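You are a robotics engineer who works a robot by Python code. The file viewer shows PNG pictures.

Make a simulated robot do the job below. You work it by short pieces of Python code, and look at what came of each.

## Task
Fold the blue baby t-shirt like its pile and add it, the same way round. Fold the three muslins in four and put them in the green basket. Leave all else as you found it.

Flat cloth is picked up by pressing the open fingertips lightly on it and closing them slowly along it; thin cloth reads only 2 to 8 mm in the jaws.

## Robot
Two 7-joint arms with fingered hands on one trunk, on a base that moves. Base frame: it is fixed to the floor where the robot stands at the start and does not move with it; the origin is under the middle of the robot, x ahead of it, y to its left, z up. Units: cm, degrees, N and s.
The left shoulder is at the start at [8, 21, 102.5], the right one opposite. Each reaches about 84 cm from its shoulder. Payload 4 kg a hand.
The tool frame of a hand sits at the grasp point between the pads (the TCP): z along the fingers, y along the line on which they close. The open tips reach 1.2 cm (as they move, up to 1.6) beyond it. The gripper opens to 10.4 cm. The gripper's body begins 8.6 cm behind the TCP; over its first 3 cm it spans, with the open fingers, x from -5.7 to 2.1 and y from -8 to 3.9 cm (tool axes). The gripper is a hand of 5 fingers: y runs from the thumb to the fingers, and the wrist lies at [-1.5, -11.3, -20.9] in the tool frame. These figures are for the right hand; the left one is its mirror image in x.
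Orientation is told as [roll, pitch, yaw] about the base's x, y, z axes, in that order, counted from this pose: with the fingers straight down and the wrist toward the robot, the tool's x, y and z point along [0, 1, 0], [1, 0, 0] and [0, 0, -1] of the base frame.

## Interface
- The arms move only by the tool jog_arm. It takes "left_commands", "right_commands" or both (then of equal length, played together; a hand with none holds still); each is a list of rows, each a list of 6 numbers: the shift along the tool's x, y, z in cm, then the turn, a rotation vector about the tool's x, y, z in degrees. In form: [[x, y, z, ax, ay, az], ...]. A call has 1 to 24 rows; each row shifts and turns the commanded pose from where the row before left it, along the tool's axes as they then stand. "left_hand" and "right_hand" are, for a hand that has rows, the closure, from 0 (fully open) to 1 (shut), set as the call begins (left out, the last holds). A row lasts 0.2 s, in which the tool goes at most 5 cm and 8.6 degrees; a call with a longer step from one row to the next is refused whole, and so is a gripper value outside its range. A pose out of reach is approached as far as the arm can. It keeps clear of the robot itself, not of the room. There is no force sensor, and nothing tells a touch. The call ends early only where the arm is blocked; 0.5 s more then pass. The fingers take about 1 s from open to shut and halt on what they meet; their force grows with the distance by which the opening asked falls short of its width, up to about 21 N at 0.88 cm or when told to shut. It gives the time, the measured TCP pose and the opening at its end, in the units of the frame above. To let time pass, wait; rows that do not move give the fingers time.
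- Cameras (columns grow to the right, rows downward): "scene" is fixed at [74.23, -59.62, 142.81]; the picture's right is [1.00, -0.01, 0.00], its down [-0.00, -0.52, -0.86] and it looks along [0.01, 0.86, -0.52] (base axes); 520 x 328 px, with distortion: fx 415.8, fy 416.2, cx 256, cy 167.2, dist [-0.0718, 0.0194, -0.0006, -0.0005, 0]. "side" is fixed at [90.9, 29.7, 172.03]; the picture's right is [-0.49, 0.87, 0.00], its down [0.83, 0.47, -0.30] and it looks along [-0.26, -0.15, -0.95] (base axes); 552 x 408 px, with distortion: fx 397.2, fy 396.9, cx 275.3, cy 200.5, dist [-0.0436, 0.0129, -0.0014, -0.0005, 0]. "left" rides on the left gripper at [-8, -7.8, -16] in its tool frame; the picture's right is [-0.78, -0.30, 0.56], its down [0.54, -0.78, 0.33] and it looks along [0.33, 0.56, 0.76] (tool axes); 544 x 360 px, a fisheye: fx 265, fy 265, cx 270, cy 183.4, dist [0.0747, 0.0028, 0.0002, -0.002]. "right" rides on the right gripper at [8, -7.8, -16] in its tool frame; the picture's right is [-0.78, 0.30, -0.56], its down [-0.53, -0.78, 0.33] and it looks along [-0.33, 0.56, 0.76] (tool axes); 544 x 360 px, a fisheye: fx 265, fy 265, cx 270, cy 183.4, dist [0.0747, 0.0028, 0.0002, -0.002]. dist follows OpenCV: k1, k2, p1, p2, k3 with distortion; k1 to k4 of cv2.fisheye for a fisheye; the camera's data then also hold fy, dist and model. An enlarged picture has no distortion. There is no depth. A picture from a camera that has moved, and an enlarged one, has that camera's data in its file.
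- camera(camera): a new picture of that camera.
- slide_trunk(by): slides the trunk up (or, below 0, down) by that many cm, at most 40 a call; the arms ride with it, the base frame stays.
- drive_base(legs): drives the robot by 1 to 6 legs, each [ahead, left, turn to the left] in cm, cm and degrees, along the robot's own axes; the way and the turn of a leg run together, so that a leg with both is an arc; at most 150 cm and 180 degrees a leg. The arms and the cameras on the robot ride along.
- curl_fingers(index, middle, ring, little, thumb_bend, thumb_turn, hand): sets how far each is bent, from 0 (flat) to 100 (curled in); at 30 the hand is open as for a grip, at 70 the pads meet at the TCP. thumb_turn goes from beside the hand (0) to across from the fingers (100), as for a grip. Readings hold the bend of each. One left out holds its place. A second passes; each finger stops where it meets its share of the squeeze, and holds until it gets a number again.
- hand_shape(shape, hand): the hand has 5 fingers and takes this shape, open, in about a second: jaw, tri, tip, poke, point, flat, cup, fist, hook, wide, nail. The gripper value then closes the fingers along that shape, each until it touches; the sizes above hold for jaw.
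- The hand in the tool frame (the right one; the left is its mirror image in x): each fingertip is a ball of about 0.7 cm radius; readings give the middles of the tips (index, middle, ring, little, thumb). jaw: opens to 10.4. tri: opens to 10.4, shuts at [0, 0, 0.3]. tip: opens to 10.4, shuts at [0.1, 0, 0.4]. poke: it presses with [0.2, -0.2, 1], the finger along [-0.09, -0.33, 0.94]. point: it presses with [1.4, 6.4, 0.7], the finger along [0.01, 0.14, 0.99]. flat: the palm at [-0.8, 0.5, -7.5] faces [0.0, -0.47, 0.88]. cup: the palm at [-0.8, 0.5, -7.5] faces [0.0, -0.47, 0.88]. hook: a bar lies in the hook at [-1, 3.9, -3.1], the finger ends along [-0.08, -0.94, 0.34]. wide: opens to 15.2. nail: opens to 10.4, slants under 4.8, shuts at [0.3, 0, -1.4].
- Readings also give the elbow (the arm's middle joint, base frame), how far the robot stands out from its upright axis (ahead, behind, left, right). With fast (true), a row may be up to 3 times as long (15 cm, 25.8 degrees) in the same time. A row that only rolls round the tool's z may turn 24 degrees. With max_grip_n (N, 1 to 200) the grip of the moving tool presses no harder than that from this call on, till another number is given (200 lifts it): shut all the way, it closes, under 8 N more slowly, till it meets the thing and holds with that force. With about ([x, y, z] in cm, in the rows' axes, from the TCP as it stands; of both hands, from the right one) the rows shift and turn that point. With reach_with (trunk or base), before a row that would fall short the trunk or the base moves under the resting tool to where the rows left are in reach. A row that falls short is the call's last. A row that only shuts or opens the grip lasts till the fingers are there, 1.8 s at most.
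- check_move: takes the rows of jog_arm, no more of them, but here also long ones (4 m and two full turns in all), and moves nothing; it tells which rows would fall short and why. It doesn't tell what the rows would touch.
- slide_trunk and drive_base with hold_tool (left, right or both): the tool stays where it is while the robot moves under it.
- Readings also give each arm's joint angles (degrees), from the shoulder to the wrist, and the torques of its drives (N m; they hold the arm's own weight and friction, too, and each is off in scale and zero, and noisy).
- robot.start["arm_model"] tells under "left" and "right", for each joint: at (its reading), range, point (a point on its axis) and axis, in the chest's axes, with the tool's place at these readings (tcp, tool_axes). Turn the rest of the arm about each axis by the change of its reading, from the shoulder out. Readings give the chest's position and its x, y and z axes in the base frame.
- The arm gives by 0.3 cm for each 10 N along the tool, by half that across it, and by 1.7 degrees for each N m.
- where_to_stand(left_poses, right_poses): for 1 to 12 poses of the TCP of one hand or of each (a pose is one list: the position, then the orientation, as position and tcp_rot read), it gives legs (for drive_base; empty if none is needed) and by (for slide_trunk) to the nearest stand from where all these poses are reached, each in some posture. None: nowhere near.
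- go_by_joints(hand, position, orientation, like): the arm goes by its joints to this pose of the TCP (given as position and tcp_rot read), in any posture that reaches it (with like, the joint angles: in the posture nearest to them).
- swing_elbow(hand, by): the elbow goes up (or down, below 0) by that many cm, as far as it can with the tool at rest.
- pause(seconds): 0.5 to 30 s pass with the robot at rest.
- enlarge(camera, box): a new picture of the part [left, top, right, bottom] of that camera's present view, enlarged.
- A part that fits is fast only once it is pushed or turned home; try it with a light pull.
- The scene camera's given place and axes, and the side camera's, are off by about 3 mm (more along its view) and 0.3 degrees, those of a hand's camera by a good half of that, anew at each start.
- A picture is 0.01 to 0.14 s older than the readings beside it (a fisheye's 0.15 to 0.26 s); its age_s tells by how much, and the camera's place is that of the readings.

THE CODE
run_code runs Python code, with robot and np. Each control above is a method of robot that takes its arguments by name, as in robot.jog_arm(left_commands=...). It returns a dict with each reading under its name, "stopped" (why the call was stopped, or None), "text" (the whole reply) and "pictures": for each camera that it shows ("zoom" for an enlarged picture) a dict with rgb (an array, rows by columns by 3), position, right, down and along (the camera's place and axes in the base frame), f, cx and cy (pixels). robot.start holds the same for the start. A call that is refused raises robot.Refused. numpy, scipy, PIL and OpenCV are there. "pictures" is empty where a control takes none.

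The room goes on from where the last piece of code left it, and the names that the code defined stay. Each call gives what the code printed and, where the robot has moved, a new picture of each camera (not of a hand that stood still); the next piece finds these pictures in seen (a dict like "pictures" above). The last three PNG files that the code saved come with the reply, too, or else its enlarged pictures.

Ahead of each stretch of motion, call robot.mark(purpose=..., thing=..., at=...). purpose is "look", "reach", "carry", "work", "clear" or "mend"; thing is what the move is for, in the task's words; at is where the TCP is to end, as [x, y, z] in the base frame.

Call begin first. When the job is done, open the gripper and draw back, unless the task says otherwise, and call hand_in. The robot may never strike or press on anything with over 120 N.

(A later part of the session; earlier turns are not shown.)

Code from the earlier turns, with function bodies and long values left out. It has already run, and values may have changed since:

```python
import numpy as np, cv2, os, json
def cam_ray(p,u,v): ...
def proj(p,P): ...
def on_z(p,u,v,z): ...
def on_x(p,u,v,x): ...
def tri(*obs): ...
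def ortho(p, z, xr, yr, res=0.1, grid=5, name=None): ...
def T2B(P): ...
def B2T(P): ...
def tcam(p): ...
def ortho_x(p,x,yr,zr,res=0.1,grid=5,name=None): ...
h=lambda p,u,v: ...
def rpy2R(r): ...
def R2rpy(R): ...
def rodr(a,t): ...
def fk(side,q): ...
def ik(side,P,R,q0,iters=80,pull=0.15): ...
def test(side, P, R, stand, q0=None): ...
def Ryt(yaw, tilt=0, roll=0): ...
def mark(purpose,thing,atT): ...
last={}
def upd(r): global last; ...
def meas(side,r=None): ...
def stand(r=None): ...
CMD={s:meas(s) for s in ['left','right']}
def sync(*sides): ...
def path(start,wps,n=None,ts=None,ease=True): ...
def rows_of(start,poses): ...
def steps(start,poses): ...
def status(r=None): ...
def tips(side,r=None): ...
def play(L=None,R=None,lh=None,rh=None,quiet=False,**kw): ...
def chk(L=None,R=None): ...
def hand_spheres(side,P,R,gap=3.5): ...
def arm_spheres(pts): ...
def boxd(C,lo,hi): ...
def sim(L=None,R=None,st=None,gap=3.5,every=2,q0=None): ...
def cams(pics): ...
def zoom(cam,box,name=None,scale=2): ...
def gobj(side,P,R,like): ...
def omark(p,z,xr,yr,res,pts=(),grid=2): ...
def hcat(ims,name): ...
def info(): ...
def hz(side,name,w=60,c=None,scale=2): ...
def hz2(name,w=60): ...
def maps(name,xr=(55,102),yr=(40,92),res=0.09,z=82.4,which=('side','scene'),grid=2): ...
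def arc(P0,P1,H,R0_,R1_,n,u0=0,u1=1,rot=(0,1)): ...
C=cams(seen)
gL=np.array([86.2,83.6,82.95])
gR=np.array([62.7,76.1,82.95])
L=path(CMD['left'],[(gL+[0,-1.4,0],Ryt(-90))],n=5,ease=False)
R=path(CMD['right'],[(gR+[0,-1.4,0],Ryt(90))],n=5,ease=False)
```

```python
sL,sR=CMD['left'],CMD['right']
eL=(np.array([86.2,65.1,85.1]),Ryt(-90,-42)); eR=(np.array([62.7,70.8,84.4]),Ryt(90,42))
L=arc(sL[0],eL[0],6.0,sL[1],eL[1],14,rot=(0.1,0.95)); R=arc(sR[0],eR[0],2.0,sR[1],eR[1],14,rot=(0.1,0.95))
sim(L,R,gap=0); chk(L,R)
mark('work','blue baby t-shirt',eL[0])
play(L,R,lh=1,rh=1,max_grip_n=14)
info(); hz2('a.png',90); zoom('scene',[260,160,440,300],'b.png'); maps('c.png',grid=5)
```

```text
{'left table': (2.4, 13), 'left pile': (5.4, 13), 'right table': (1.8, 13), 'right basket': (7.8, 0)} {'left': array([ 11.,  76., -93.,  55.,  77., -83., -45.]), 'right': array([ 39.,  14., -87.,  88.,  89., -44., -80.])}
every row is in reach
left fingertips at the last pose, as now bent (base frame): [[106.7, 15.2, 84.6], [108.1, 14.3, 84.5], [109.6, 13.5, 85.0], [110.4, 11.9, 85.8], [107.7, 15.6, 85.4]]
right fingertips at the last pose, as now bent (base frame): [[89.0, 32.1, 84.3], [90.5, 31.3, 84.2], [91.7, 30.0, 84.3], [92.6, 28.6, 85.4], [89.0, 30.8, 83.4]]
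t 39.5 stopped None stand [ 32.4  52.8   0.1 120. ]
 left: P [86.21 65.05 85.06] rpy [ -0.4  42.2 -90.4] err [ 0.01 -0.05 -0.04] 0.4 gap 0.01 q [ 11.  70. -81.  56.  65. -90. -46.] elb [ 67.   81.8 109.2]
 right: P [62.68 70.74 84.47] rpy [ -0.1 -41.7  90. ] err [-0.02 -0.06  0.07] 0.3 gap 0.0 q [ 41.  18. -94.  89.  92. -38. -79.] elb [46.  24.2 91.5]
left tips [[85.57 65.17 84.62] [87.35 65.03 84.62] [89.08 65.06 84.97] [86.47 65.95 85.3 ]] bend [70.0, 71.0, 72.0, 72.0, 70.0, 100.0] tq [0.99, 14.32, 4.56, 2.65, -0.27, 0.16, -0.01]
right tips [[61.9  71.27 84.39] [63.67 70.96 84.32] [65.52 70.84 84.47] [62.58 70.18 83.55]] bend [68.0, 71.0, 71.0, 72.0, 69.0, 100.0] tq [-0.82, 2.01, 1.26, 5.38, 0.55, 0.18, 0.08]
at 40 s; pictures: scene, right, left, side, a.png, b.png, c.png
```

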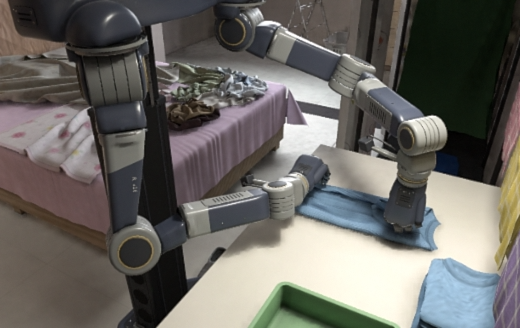

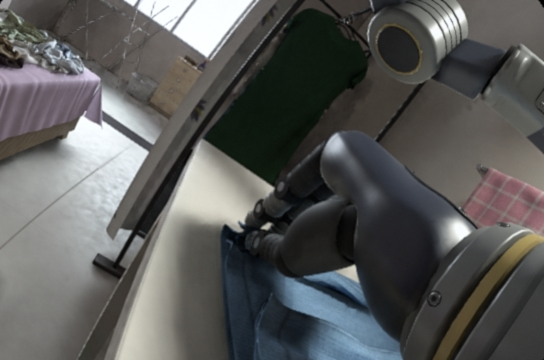

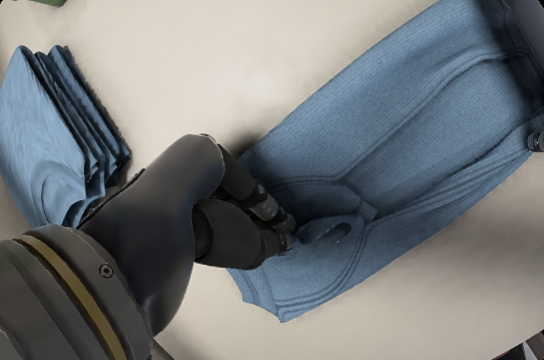

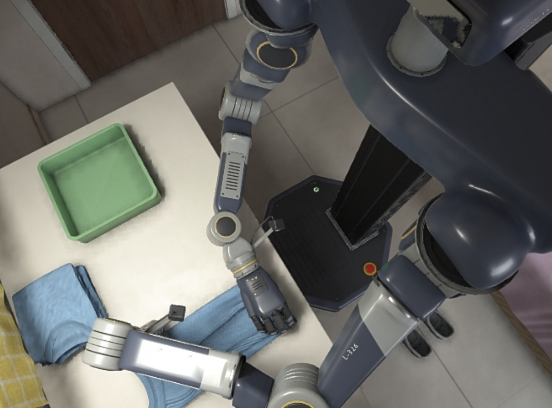

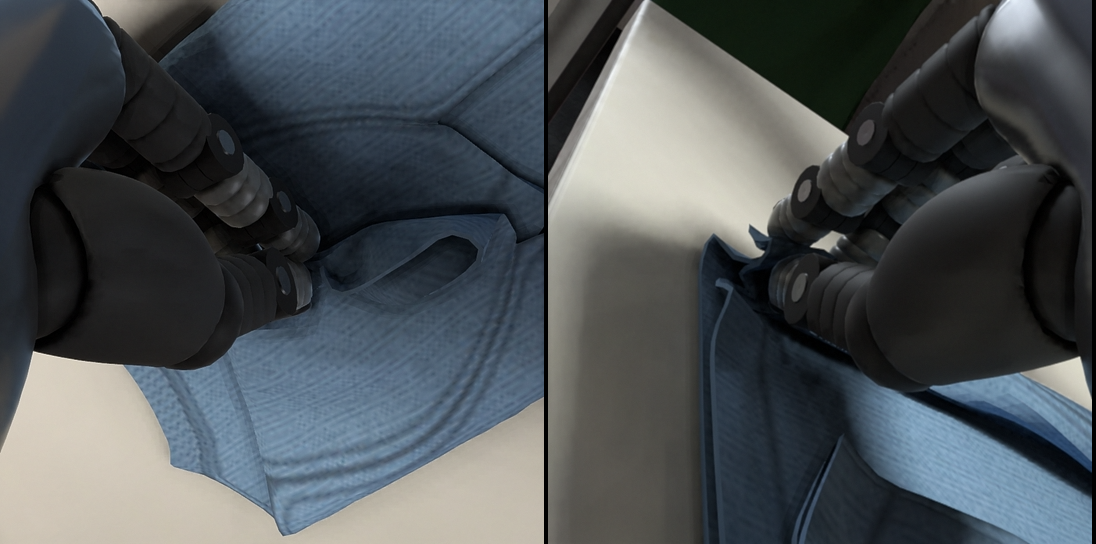

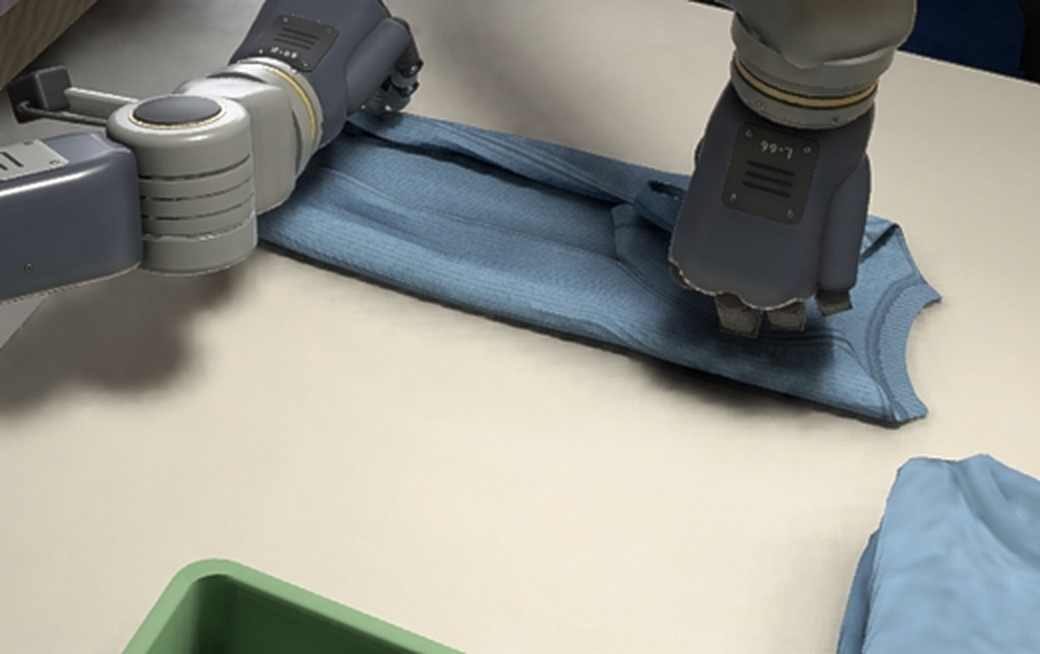

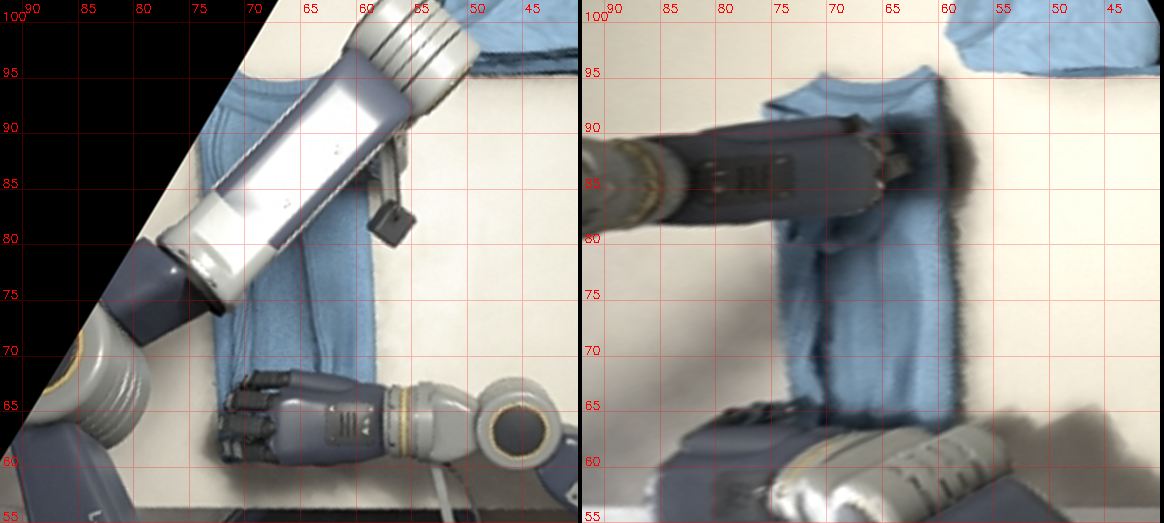

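```python
C=cams(seen)
hcat([omark(C['left'],82.7,(56,100),(52,82),0.05,tips('left'))],'a.png')
```

```text
at 40 s; pictures: a.png
```

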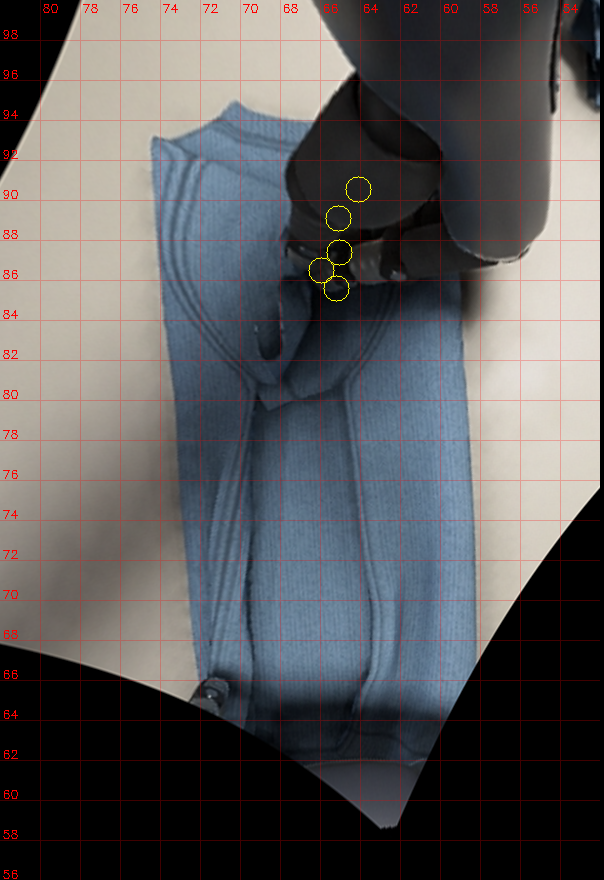

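```python
L=path(CMD['left'],[((86.2,64.0,85.1),Ryt(-90,-42))],n=2)
play(L,None,quiet=True)
mark('clear','blue baby t-shirt',(86,69,88))
L=path(CMD['left'],[((86.2,63.9,85.7),Ryt(-90,-41)),((86.2,63.2,87.5),Ryt(-90,-25)),((86,68,88.2),Ryt(-90,12))],n=10,ts=[0.2,0.5,1],ease=False)
R=path(CMD['right'],[((62.7,70.6,85.0),Ryt(90,41)),((62.7,69.6,86.8),Ryt(90,25)),((62.9,72.5,87.5),Ryt(90,-12))],n=10,ts=[0.2,0.5,1],ease=False)
sim(L,R,gap=2)
play(L,R,lh=0.8,rh=0.8)
hz2('a.png',90); zoom('scene',[260,160,440,300],'b.png'); maps('c.png',grid=5)
```

```text
{'left table': (2.3, 0), 'left pile': (4.9, 0), 'right table': (1.7, 0)} {'left': array([ 39.,  59., -67.,  59., 101., -82., -81.]), 'right': array([-14.,  59., -74.,  81.,  58., -74.,  -1.])}
t 42.8 stopped None stand [ 32.4  53.    0.1 120.2]
 left: P [86.12 68.08 88.21] rpy [  0.1 -11.9 -89.8] err [0.12 0.08 0.01] 0.3 gap 2.23 q [ 37.  56. -58.  60.  92. -86. -80.] elb [ 58.   89.8 102.4]
 right: P [62.79 72.42 87.55] rpy [ 0.1 11.9 90. ] err [-0.11 -0.08  0.05] 0.1 gap 2.07 q [-13.  60. -75.  83.  58. -74.  -0.] elb [ 65.8  36.2 104.8]
at 43 s; pictures: scene, right, left, side, a.png, b.png, c.png
```

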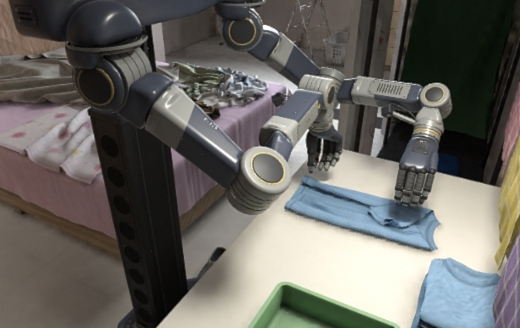

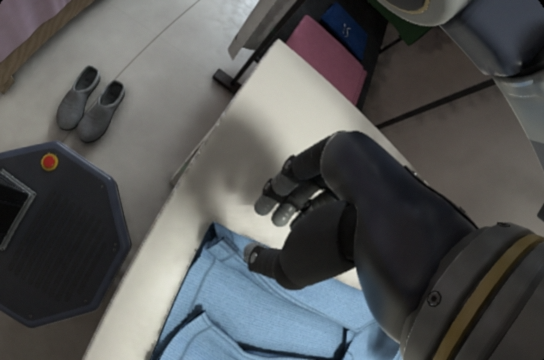

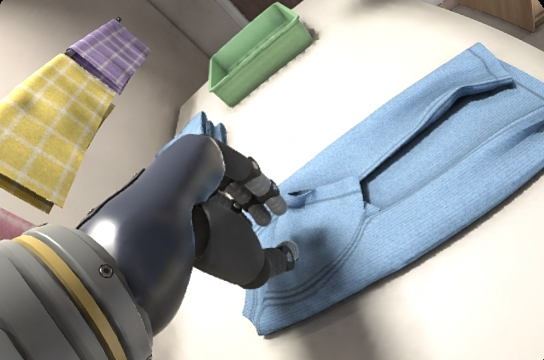

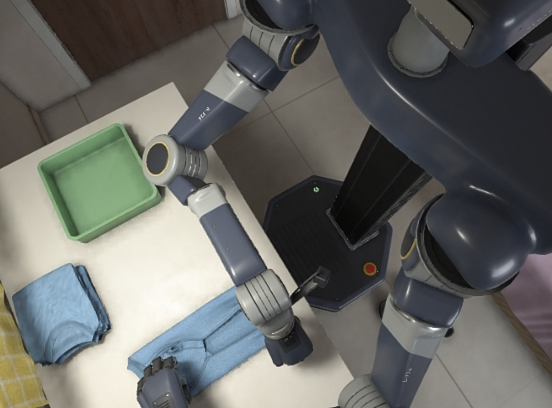

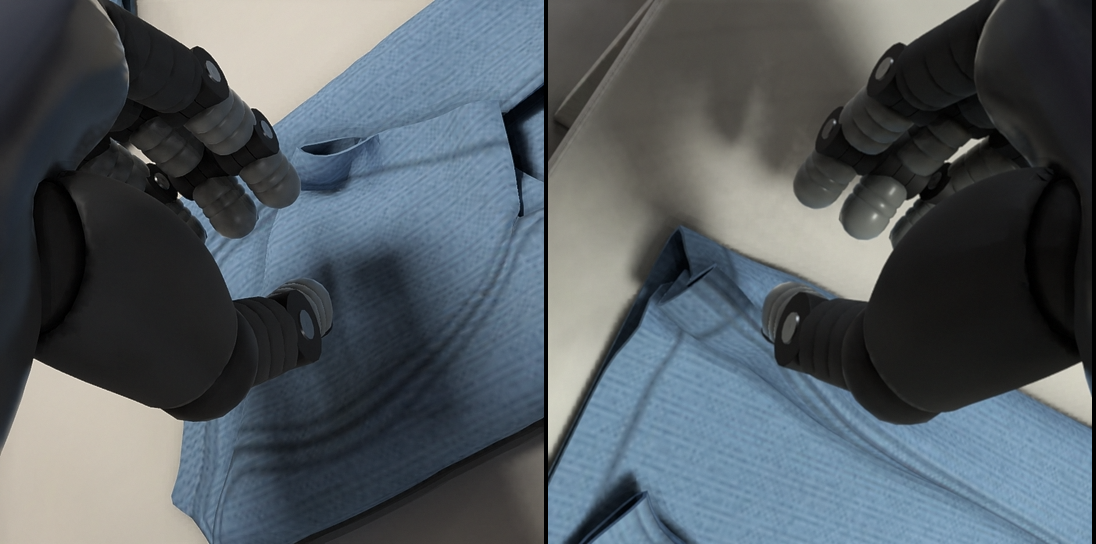

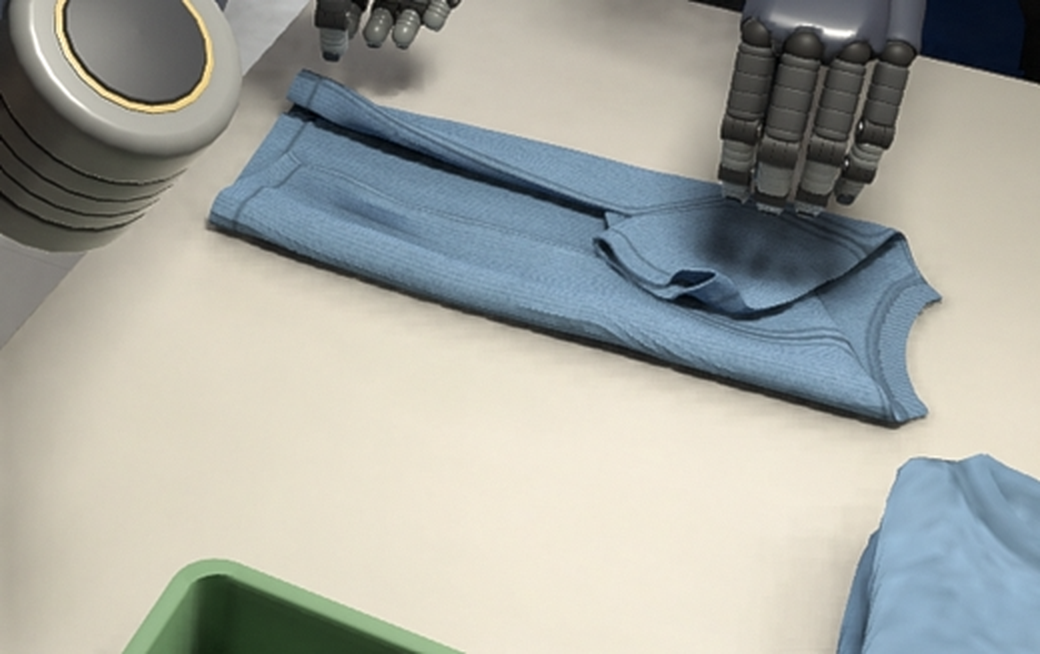

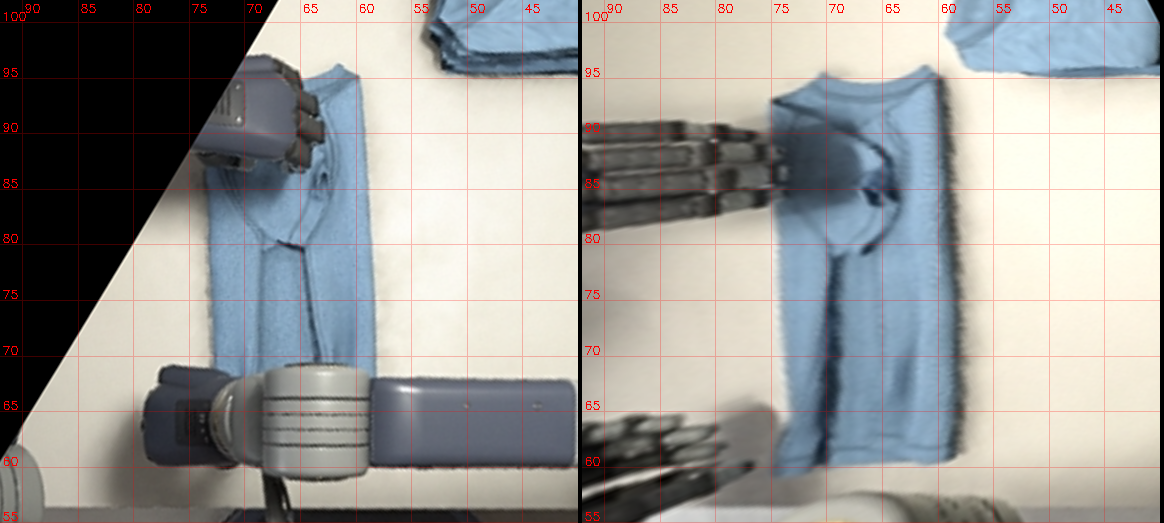

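```python
a=hz('right',None,35,c=(62,70.5,83.5)); b=hz('left',None,25,c=(62,70.5,83.5)); hcat([a['rgb'],b['rgb']],'a.png')
c=zoom('scene',[295,165,345,205],None); d=zoom('scene',[365,200,415,240],None); hcat([c['rgb'],d['rgb']],'b.png')
e=hz('left',None,40,c=(86,63.5,84.5)); f=zoom('side',[150,335,200,385]); hcat([e['rgb'],f['rgb']],'c.png')
```

```text
Traceback (most recent call last):
  File "code31", line 2, in <module>
    a=hz('right',None,35,c=(62,70.5,83.5)); b=hz('left',None,25,c=(62,70.5,83.5)); hcat([a['rgb'],b['rgb']],'a.png')
                                              ~~^^^^^^^^^^^^^^^^^^^^^^^^^^^^^^^^^
  File "code17", line 13, in hz
    u,v=proj(p,P)[0]; return zoom(side,[max(u-w,0),max(v-w,0),min(u+w,544),min(v+w,360)],name,scale)
                             ~~~~^^^^^^^^^^^^^^^^^^^^^^^^^^^^^^^^^^^^^^^^^^^^^^^^^^^^^^^^^^^^^^^^^^^
  File "code14", line 11, in zoom
    z=robot.enlarge(camera=cam,box=[int(round(b)) for b in box])['pictures']['zoom']
      ~~~~~~~~~~~~~^^^^^^^^^^^^^^^^^^^^^^^^^^^^^^^^^^^^^^^^^^^^^
Refused: 548 is not a number from 0 to 544
at 43 s; pictures: 108_zoom.png
```

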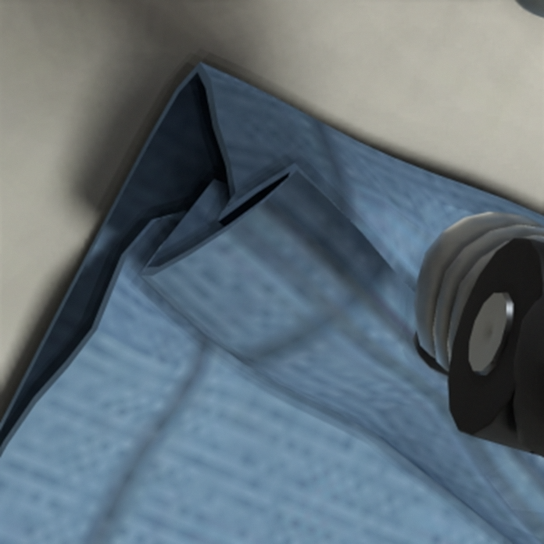

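```python
c=zoom('scene',[295,165,345,205],None); d=zoom('scene',[365,200,415,240],None); hcat([c['rgb'],d['rgb']],'b.png')
e=hz('left',None,40,c=(86,63.5,84.5)); f=zoom('side',[150,335,200,385]); hcat([e['rgb'],f['rgb']],'c.png')
```

```text
at 43 s; pictures: b.png, c.png
```

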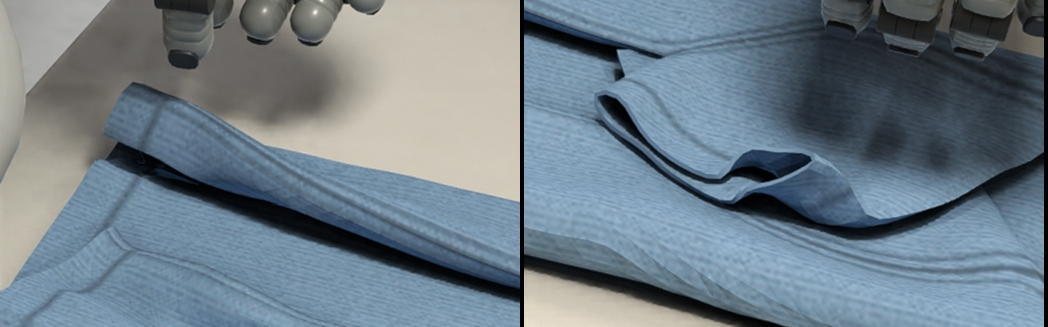

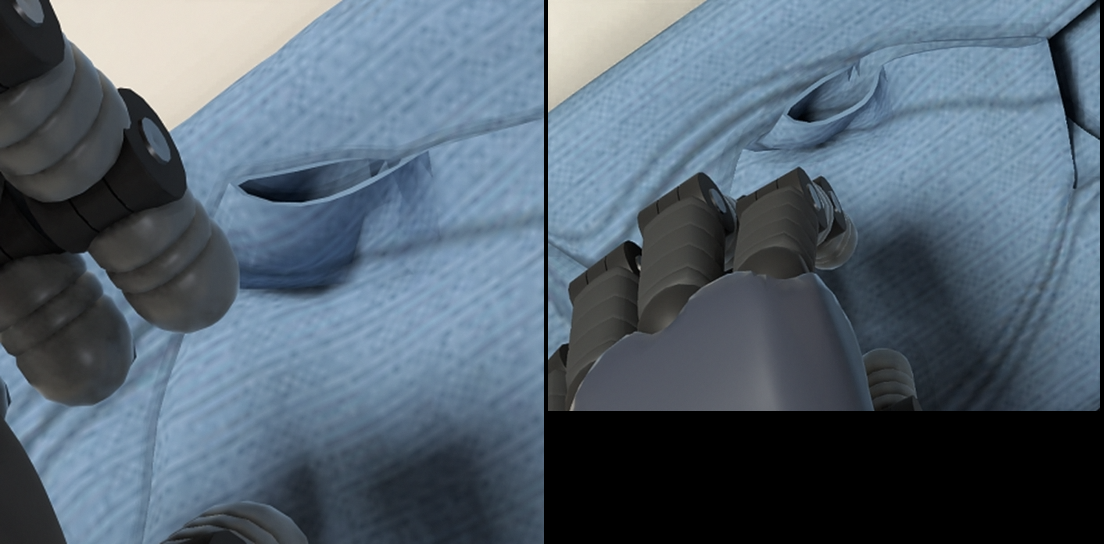

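```python
print(tri((a,295,165),(c,132,83)),tri((a,143,272),(c,104,132)))
print(tri((d,812-524,152),(e,228,184),(f,782-548,118)), tri((d,597-524,97),(f,1047-548,38)))
print(on_z(a,202,62,82.6))
```

```text
(array([60.9, 71.1, 84.9]), [0.25, 0.25]) (array([60.5, 69.6, 83.7]), [0.07, 0.07])
(array([85.8, 62.9, 85.5]), [0.11, 0.18, 0.23]) (array([79.5, 64.8, 83.7]), [0.02, 0.02])
[60.3 72.1 82.6]
at 43 s; pictures: none, as the robot has not moved
```

```python
def Ryl(yaw,tilt=0,lean=0):
    # lean>0: hand's top leans to the right (-b); applied about the table's a axis
    return rodr([1,0,0],np.radians(lean))@Ryt(yaw,tilt)
L=path(CMD['left'],[((85.8,65.6,86.6),Ryt(-90,15)),((85.8,63.5,85.75),Ryt(-90,15))],n=4)
R=path(CMD['right'],[((61.9,72.2,86.2),Ryt(90,-15)),((61.7,71.3,85.15),Ryt(90,-15))],n=4)
L+=path(L[-1],[((85.8,61,85.6),Ryt(-90,15)),((85.8,58.3,85.3),Ryt(-90,15))],n=6,ease=False)
R+=path(R[-1],[((61.7,68,84.85),Ryt(90,-15)),((61.7,64.3,84.6),Ryt(90,-15))],n=6,ease=False)
L+=path(L[-1],[((86,59,88.5),Ryt(-85,12)),((90,70,90),Ryl(-50,0,-6)),((92.8,71.7,86.6),Ryl(-25,0,-10))],n=14,ts=[0.17,0.6,1])
R+=path(R[-1],[((63,62.5,88),Ryt(85,-10)),((78,58,90),Ryl(55,0,4)),((93.5,61.8,86.6),Ryl(25,0,10))],n=14,ts=[0.17,0.6,1])
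print(steps(CMD['left'],L),steps(CMD['right'],R)); sim(L,R,gap=2,every=1); chk(L,R)
```

```text
(np.float64(3.21), np.float64(7.55)) (np.float64(4.0), np.float64(7.01))
{'left table': (4.4, 9), 'left pile': (5.2, 9), 'right table': (3.7, 9), 'right pile': (4.2, 23), 'arms': (2.0, 23)} {'left': array([ 45.,  53., -69.,  73.,  63., -56.,  -8.]), 'right': array([  4.,  59., -68.,  59.,  41., -51.,  31.])}
every row is in reach
left fingertips at the last pose, as now bent (base frame): [[116.7, 15.5, 86.4], [118.0, 16.5, 86.1], [119.4, 17.5, 86.2], [120.8, 18.3, 87.2], [115.0, 18.7, 86.2]]
right fingertips at the last pose, as now bent (base frame): [[113.6, 8.9, 86.5], [113.4, 7.3, 86.2], [113.4, 5.6, 86.3], [113.3, 3.8, 87.3], [109.9, 8.6, 86.2]]
at 43 s; pictures: scene, side
```

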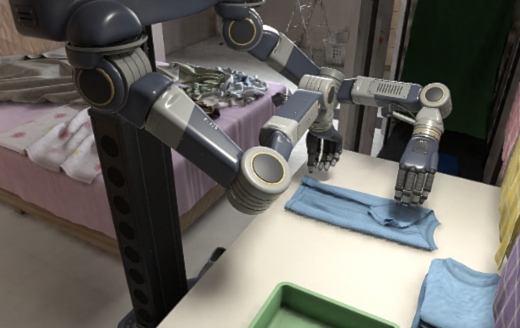

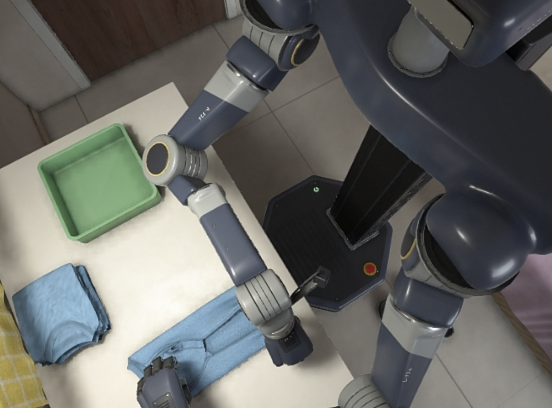

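```python
for yw,tl in [(25,45),(35,45),(35,35)]:
    L2=arc((92.8,71.7,83.2),(62.3,70.1,85),7,L[-1][1],Ryl(-yw,tl,-10),16,rot=(0.05,0.8)); R2=arc((93.5,61.8,83.2),(62.9,60.2,85),7,R[-1][1],Ryl(yw,tl,10),16,rot=(0.05,0.8))
    sim(L[-1:]+L2,R[-1:]+R2,gap=0,q0={'left':np.array([45.,53,-69,73,63,-56,-8]),'right':np.array([4.,59,-68,59,41,-51,31])})
    chk(L[::3]+L[-1:]+L2[::2]+L2[-1:],R[::3]+R[-1:]+R2[::2]+R2[-1:])
```

```text
{'left reach': (-39.6, 16), 'left margin': (0.0, 10), 'left table': (1.8, 16), 'right margin': (2.3, 16), 'right table': (1.8, 16), 'right pile': (3.6, 2), 'right basket': (7.8, 4), 'arms': (2.0, 0)} {'left': array([ 107.,   69., -147.,  114.,   50.,   49.,  -17.]), 'right': array([  29.,   35., -145.,  102.,  -66.,  -88.,  116.])}
every row is in reach
left fingertips at the last pose, as now bent (base frame): [[89.2, 29.4, 86.2], [90.5, 30.4, 85.8], [91.8, 31.6, 85.9], [92.6, 33.1, 86.6], [87.9, 31.5, 83.5]]
right fingertips at the last pose, as now bent (base frame): [[85.7, 22.2, 86.2], [85.5, 20.6, 85.8], [85.3, 18.9, 85.9], [84.3, 17.3, 86.6], [83.2, 22.2, 83.4]]
{'left reach': (-43.3, 16), 'left margin': (0.0, 10), 'left table': (1.7, 16), 'right reach': (-4.6, 16), 'right margin': (0.0, 16), 'right table': (1.7, 16), 'right pile': (3.6, 2), 'right basket': (7.6, 4), 'arms': (2.0, 0)} {'left': array([ 107.,   59., -147.,  102.,  164.,  -46., -152.]), 'right': array([  34.,   42., -147.,  104.,  -71.,  -78.,  121.])}
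every row is in reach
left fingertips at the last pose, as now bent (base frame): [[88.9, 29.3, 86.2], [90.4, 30.1, 85.9], [91.9, 31.0, 86.0], [92.9, 32.4, 86.7], [88.1, 31.6, 83.5]]
right fingertips at the last pose, as now bent (base frame): [[85.6, 22.5, 86.2], [85.7, 20.8, 85.9], [85.7, 19.2, 86.0], [85.0, 17.4, 86.7], [83.2, 22.0, 83.4]]
{'left reach': (-35.8, 16), 'left margin': (0.0, 12), 'left table': (2.5, 16), 'right margin': (0.4, 16), 'right table': (2.5, 16), 'right pile': (3.6, 2), 'arms': (2.0, 0)} {'left': array([ 107.,   64., -147.,  112.,  164.,  -31., -143.]), 'right': array([  42.,   42., -147.,  111.,  -61.,  -67.,  109.])}
every row is in reach
left fingertips at the last pose, as now bent (base frame): [[89.0, 29.1, 86.0], [90.4, 29.9, 85.7], [91.9, 30.8, 85.8], [93.0, 32.0, 86.6], [88.0, 31.8, 83.7]]
right fingertips at the last pose, as now bent (base frame): [[85.8, 22.5, 86.0], [85.9, 20.9, 85.6], [86.0, 19.2, 85.7], [85.5, 17.4, 86.6], [83.0, 22.0, 83.5]]
at 43 s; pictures: scene, side
```

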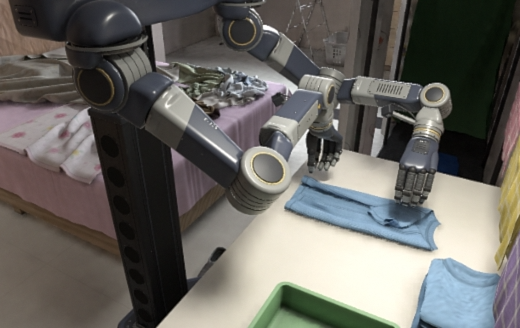

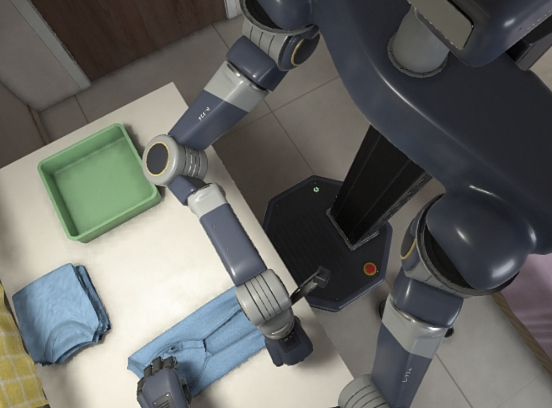

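```python
mark('work','blue baby t-shirt',L[9][0])
play(L[:10],R[:10],quiet=True)
mark('reach','blue baby t-shirt',L[-1][0])
play(L[10:],R[10:],lh=0.66,rh=0.66)
C=cams(seen) if False else None
zoom('scene',[260,160,450,300],'b.png'); maps('c.png',grid=5)
def hmap(side,z,xr,yr,res,grid=2,w=None):
    p=tcam(robot.camera(camera=side)['pictures'][side]); return omark(p,z,xr,yr,res,list(tips('left'))+list(tips('right')),grid)
hcat([hmap('left',82.8,(84,102),(56,78),0.04),hmap('right',82.8,(84,102),(56,78),0.04)],'a.png')
```

```text
t 48.5 stopped None stand [ 32.4  53.1   0.1 120.1]
 left: P [93.01 71.81 86.45] rpy [ -9.   -4.  -24.8] err [ 0.21  0.11 -0.15] 0.3 gap 3.61 q [ 43.  50. -62.  73.  58. -60. -10.] elb [ 55.   90.8 100.1]
 right: P [93.43 61.94 86.74] rpy [ 9. -4. 25.] err [-0.07  0.14  0.14] 0.4 gap 3.49 q [  2.  56. -61.  61.  37. -54.  28.] elb [ 64.3  29.1 102.5]
at 48 s; pictures: scene, right, left, side, b.png, c.png, a.png
```

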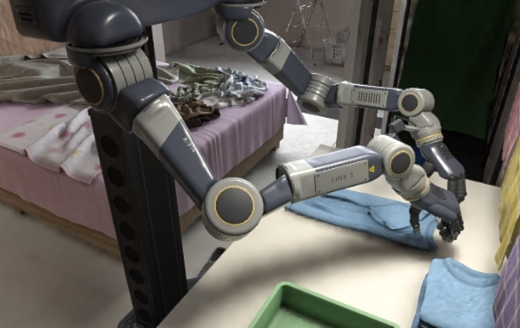

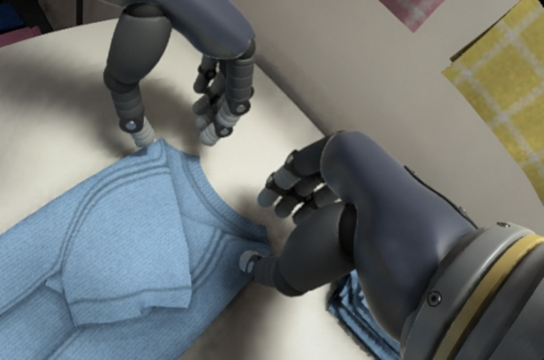

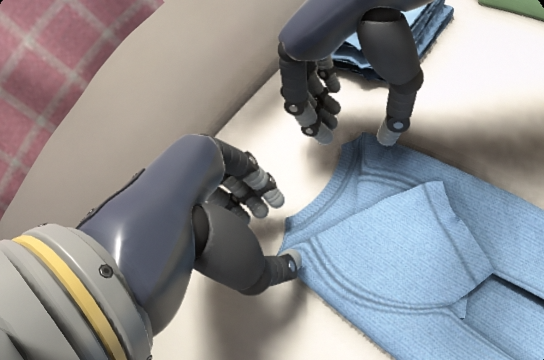

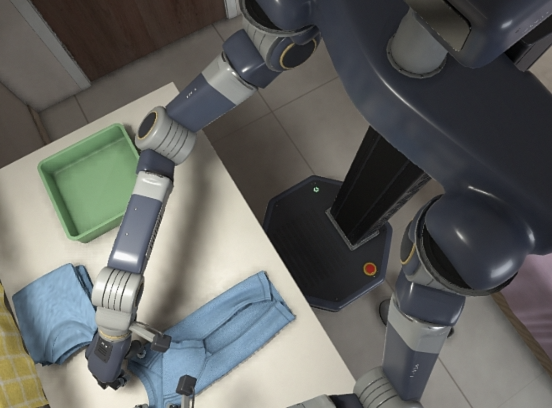

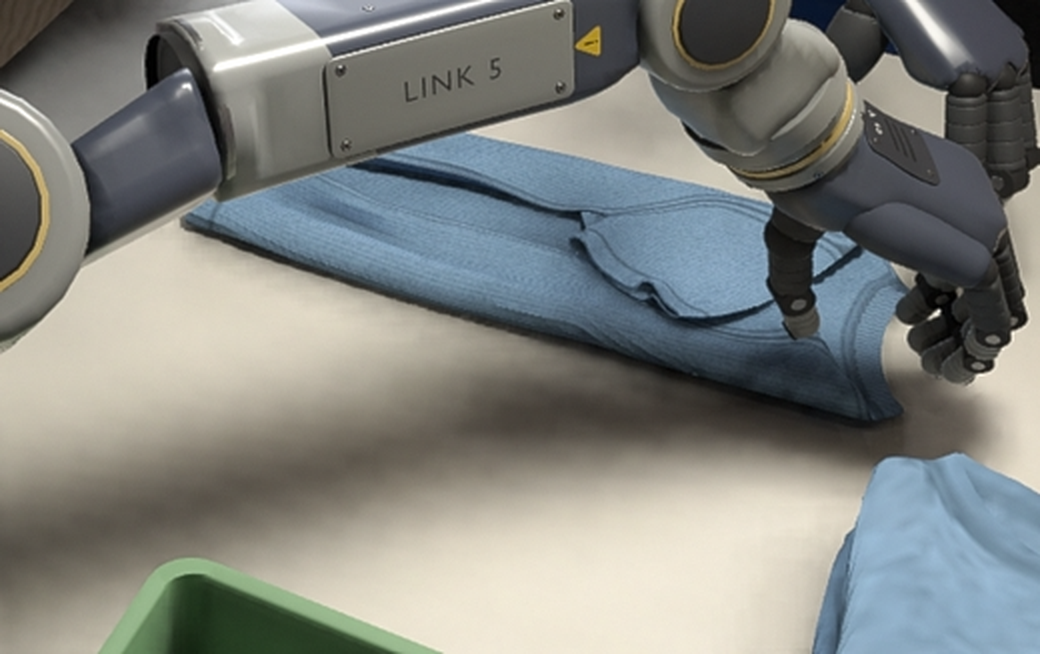

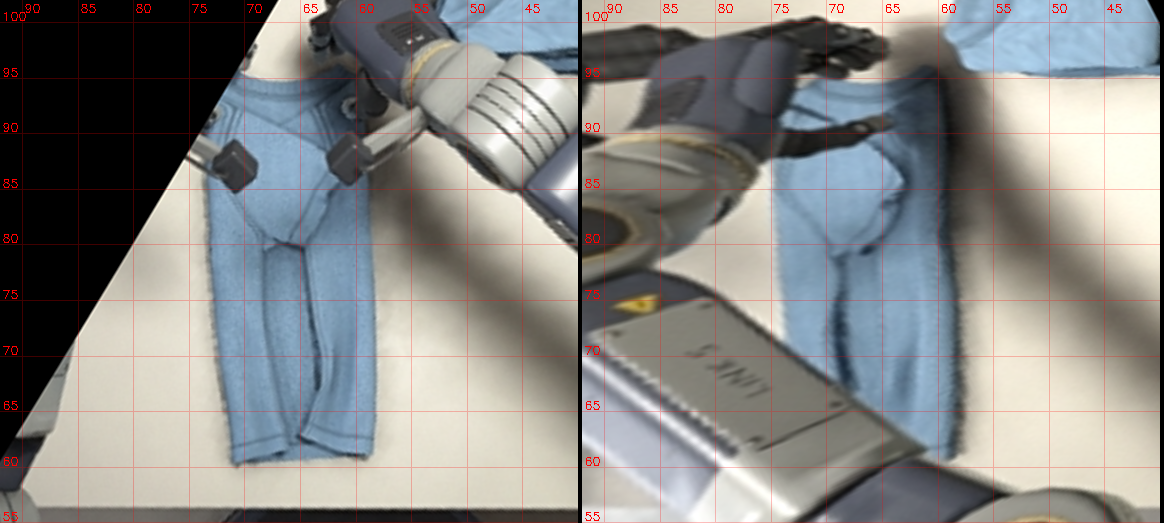

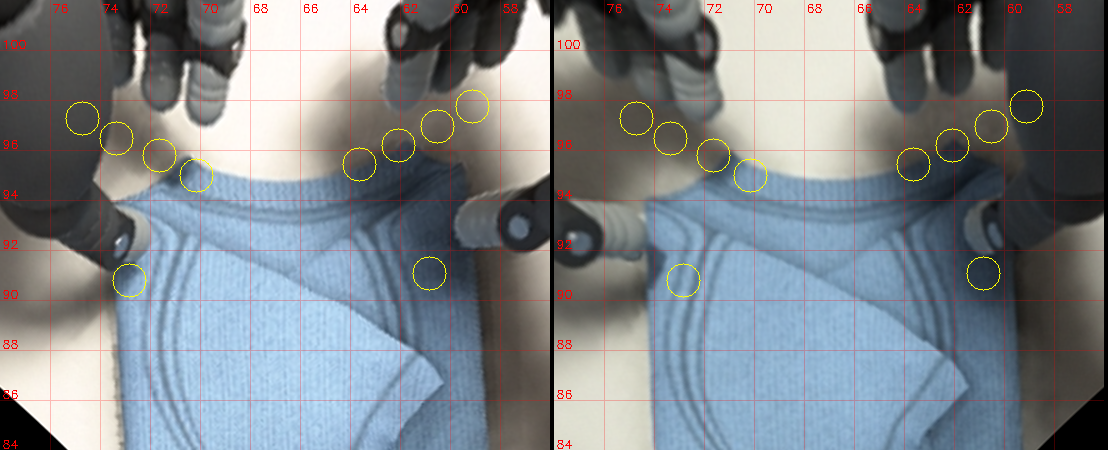

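```python
sync()
RL,RR=Ryl(-25,-3,-10),Ryl(25,-3,10)
gL=np.array([92.6,71.5,83.15]); gR=np.array([93.1,61.8,83.15])
for s_,g,Rm in (('left',gL,RL),('right',gR,RR)): print((np.array(last[s_+'_fingertips'])@Rm.T+g)[:,2].round(2).tolist())
mark('reach','blue baby t-shirt',gL)
L=path(CMD['left'],[(gL+[0,0,1.3],RL),(gL,RL)],n=4,ts=[0.5,1]); R=path(CMD['right'],[(gR+[0,0,1.3],RR),(gR,RR)],n=4,ts=[0.5,1])
play(L,R); info()
mark('work','blue baby t-shirt',gL+[-1.3,0.4,0])
L=path(CMD['left'],[(gL+[-1.3,0.4,0],RL)],n=4,ease=False); R=path(CMD['right'],[(gR+[-1.3,-0.4,0],RR)],n=4,ease=False)
play(L+L[-1:],R+R[-1:],lh=1,rh=1,max_grip_n=7); info()
a=hz('left',None,70,c=(93,66,83)); b=hz('right',None,70,c=(93,66,83)); hcat([a['rgb'],b['rgb']],'a.png'); maps('c.png',grid=5)
```

```text
[83.04, 82.61, 82.79, 83.75, 82.94]
[82.96, 82.72, 82.61, 83.76, 82.84]
t 49.8 stopped None stand [ 32.3  53.    0.1 120.1]
 left: P [92.47 71.42 83.36] rpy [ -9.1  -1.4 -24.8] err [-0.13 -0.08  0.21] 0.4 gap 3.48 q [ 42.  49. -64.  69.  58. -58. -10.] elb [55.5 90.  99.8]
 right: P [93.22 61.76 83.48] rpy [ 9.3 -1.7 24.9] err [ 0.12 -0.04  0.33] 0.6 gap 3.54 q [  1.  56. -62.  55.  39. -51.  26.] elb [ 64.6  29.6 102.4]
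left tips [[94.45 69.75 83.26] [95.22 71.23 82.83] [95.89 72.93 83.  ] [90.14 72.37 83.01]] bend [57.0, 56.0, 56.0, 57.0, 57.0, 100.0] tq [0.41, 10.49, 3.56, 3.15, -0.11, 0.36, -0.06]
right tips [[95.21 63.44 83.31] [95.95 61.85 83.07] [96.7  60.31 82.95] [90.96 60.79 83.12]] bend [56.0, 56.0, 56.0, 57.0, 56.0, 100.0] tq [-1.03, 9.3, 2.09, 2.1, -0.09, 0.1, -0.08]
t 51.2 stopped None stand [ 32.3  53.    0.2 120. ]
 left: P [91.35 71.89 83.44] rpy [ -9.1  -1.4 -24.8] err [ 0.05 -0.01  0.29] 0.4 gap 0.08 q [ 44.  48. -64.  73.  57. -59. -10.] elb [54.  90.4 99. ]
 right: P [91.85 61.32 83.61] rpy [ 9.3 -1.8 25. ] err [ 0.05 -0.08  0.46] 0.6 gap 0.13 q [  3.  54. -63.  60.  37. -52.  28.] elb [ 63.9  28.8 101.6]
left tips [[91.92 70.95 83.16] [92.42 72.51 82.81] [92.75 74.3  83.02] [90.33 72.36 83.15]] bend [68.0, 69.0, 71.0, 71.0, 69.0, 100.0] tq [0.3, 10.14, 3.35, 3.12, -0.22, 0.18, -0.06]
right tips [[92.03 62.07 83.35] [93.04 60.72 83.07] [93.24 58.98 83.1 ] [90.75 60.86 83.28]] bend [70.0, 69.0, 71.0, 71.0, 68.0, 100.0] tq [-0.69, 8.4, 1.69, 2.16, -0.12, -0.26, -0.01]
at 52 s; pictures: scene, right, left, side, a.png, c.png
```

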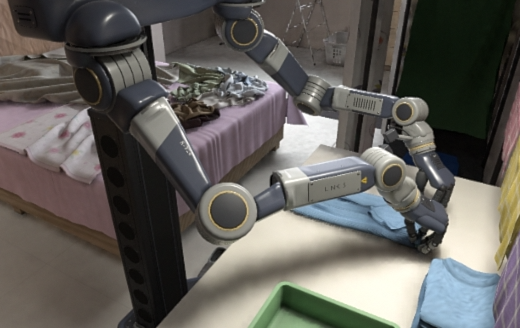

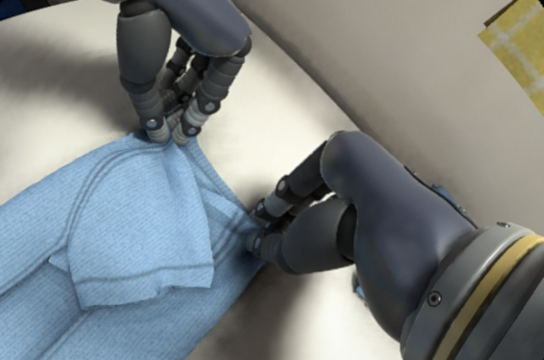

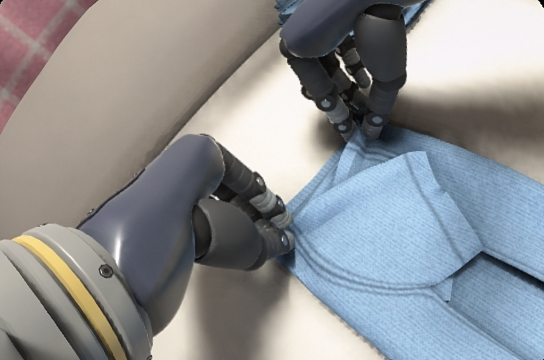

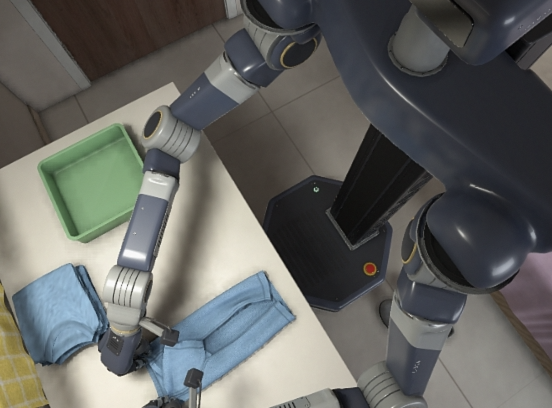

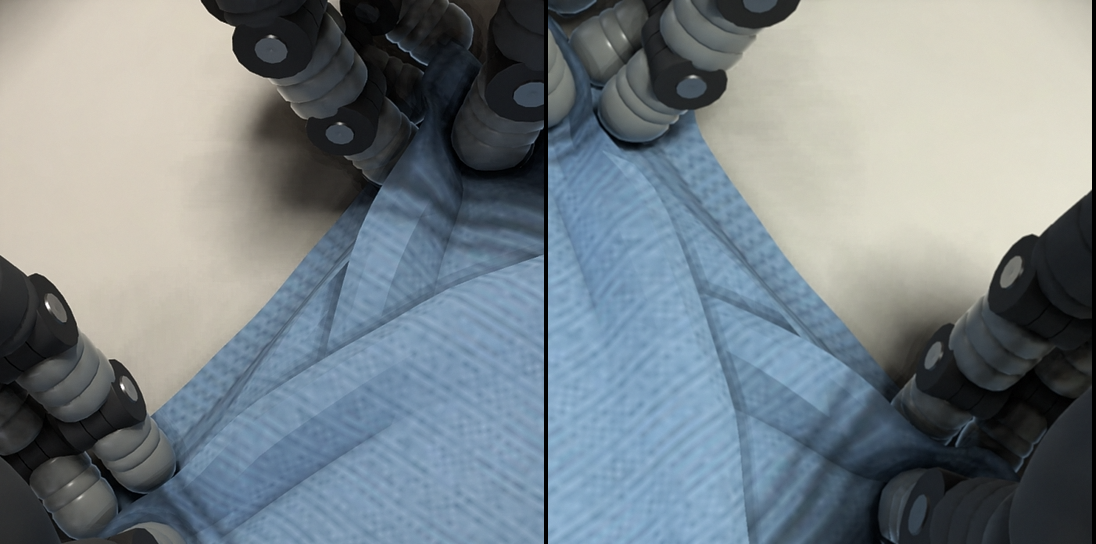

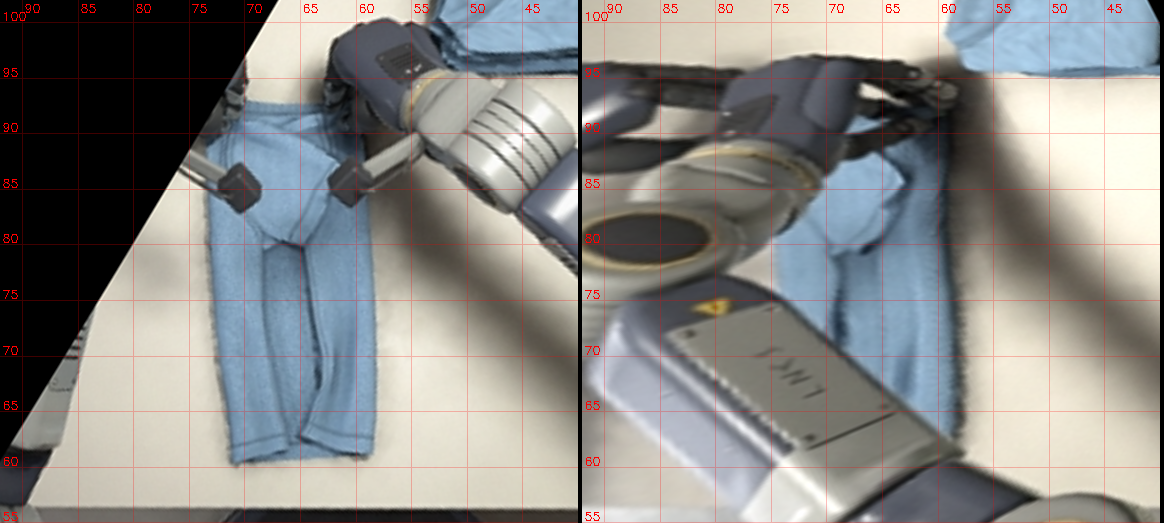

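```python
sL,sR=CMD['left'],CMD['right']
mark('work','blue baby t-shirt',(63,70,85.3))
L=path(sL,[((89.6,71.8,86.8),Ryl(-25,4,-10)),((82.3,71.3,90.6),Ryl(-27,28,-10))],n=8,ts=[0.4,1])
R=path(sR,[((90.0,61.2,86.8),Ryl(25,4,10)),((82.5,60.7,90.6),Ryl(27,28,10))],n=8,ts=[0.4,1])
sim(L,R,gap=0); chk(L,R)
play(L,R,lh=1,rh=1,max_grip_n=14)
a=hz('left',None,110); b=hz('right',None,110); hcat([a['rgb'],b['rgb']],'a.png'); zoom('scene',[260,160,450,300],'b.png');
```

```text
{'left table': (3.9, 0), 'right table': (3.9, 0), 'right pile': (2.9, 0), 'right basket': (7.1, 4), 'arms': (2.3, 0)} {'left': array([ 81.,   6., -63., 106.,  57., -60., -43.]), 'right': array([ 28.,  22., -75., 100., -10., -41.,  42.])}
every row is in reach
left fingertips at the last pose, as now bent (base frame): [[106.4, 21.2, 90.7], [107.7, 22.2, 90.3], [108.8, 23.6, 90.2], [109.8, 25.0, 91.2], [106.1, 22.5, 89.9]]
right fingertips at the last pose, as now bent (base frame): [[102.1, 13.4, 90.4], [102.3, 11.6, 90.2], [101.5, 10.0, 90.1], [100.9, 8.3, 90.9], [100.9, 12.9, 89.6]]
t 55.0 stopped None stand [ 32.3  53.    0.1 120.1]
 left: P [82.16 71.23 90.54] rpy [-10.8 -32.1 -21.2] err [-0.14 -0.07 -0.06] 0.4 gap 0.03 q [ 91.   7. -74. 107.  58. -59. -41.] elb [38.2 77.1 90.5]
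 right: P [82.33 60.6  90.53] rpy [ 10.9 -32.1  21.2] err [-0.17 -0.1  -0.07] 0.4 gap 0.02 q [ 28.  21. -75. 101. -10. -41.  42.] elb [48.3 25.6 91.7]
at 55 s; pictures: scene, right, left, side, a.png, b.png
```

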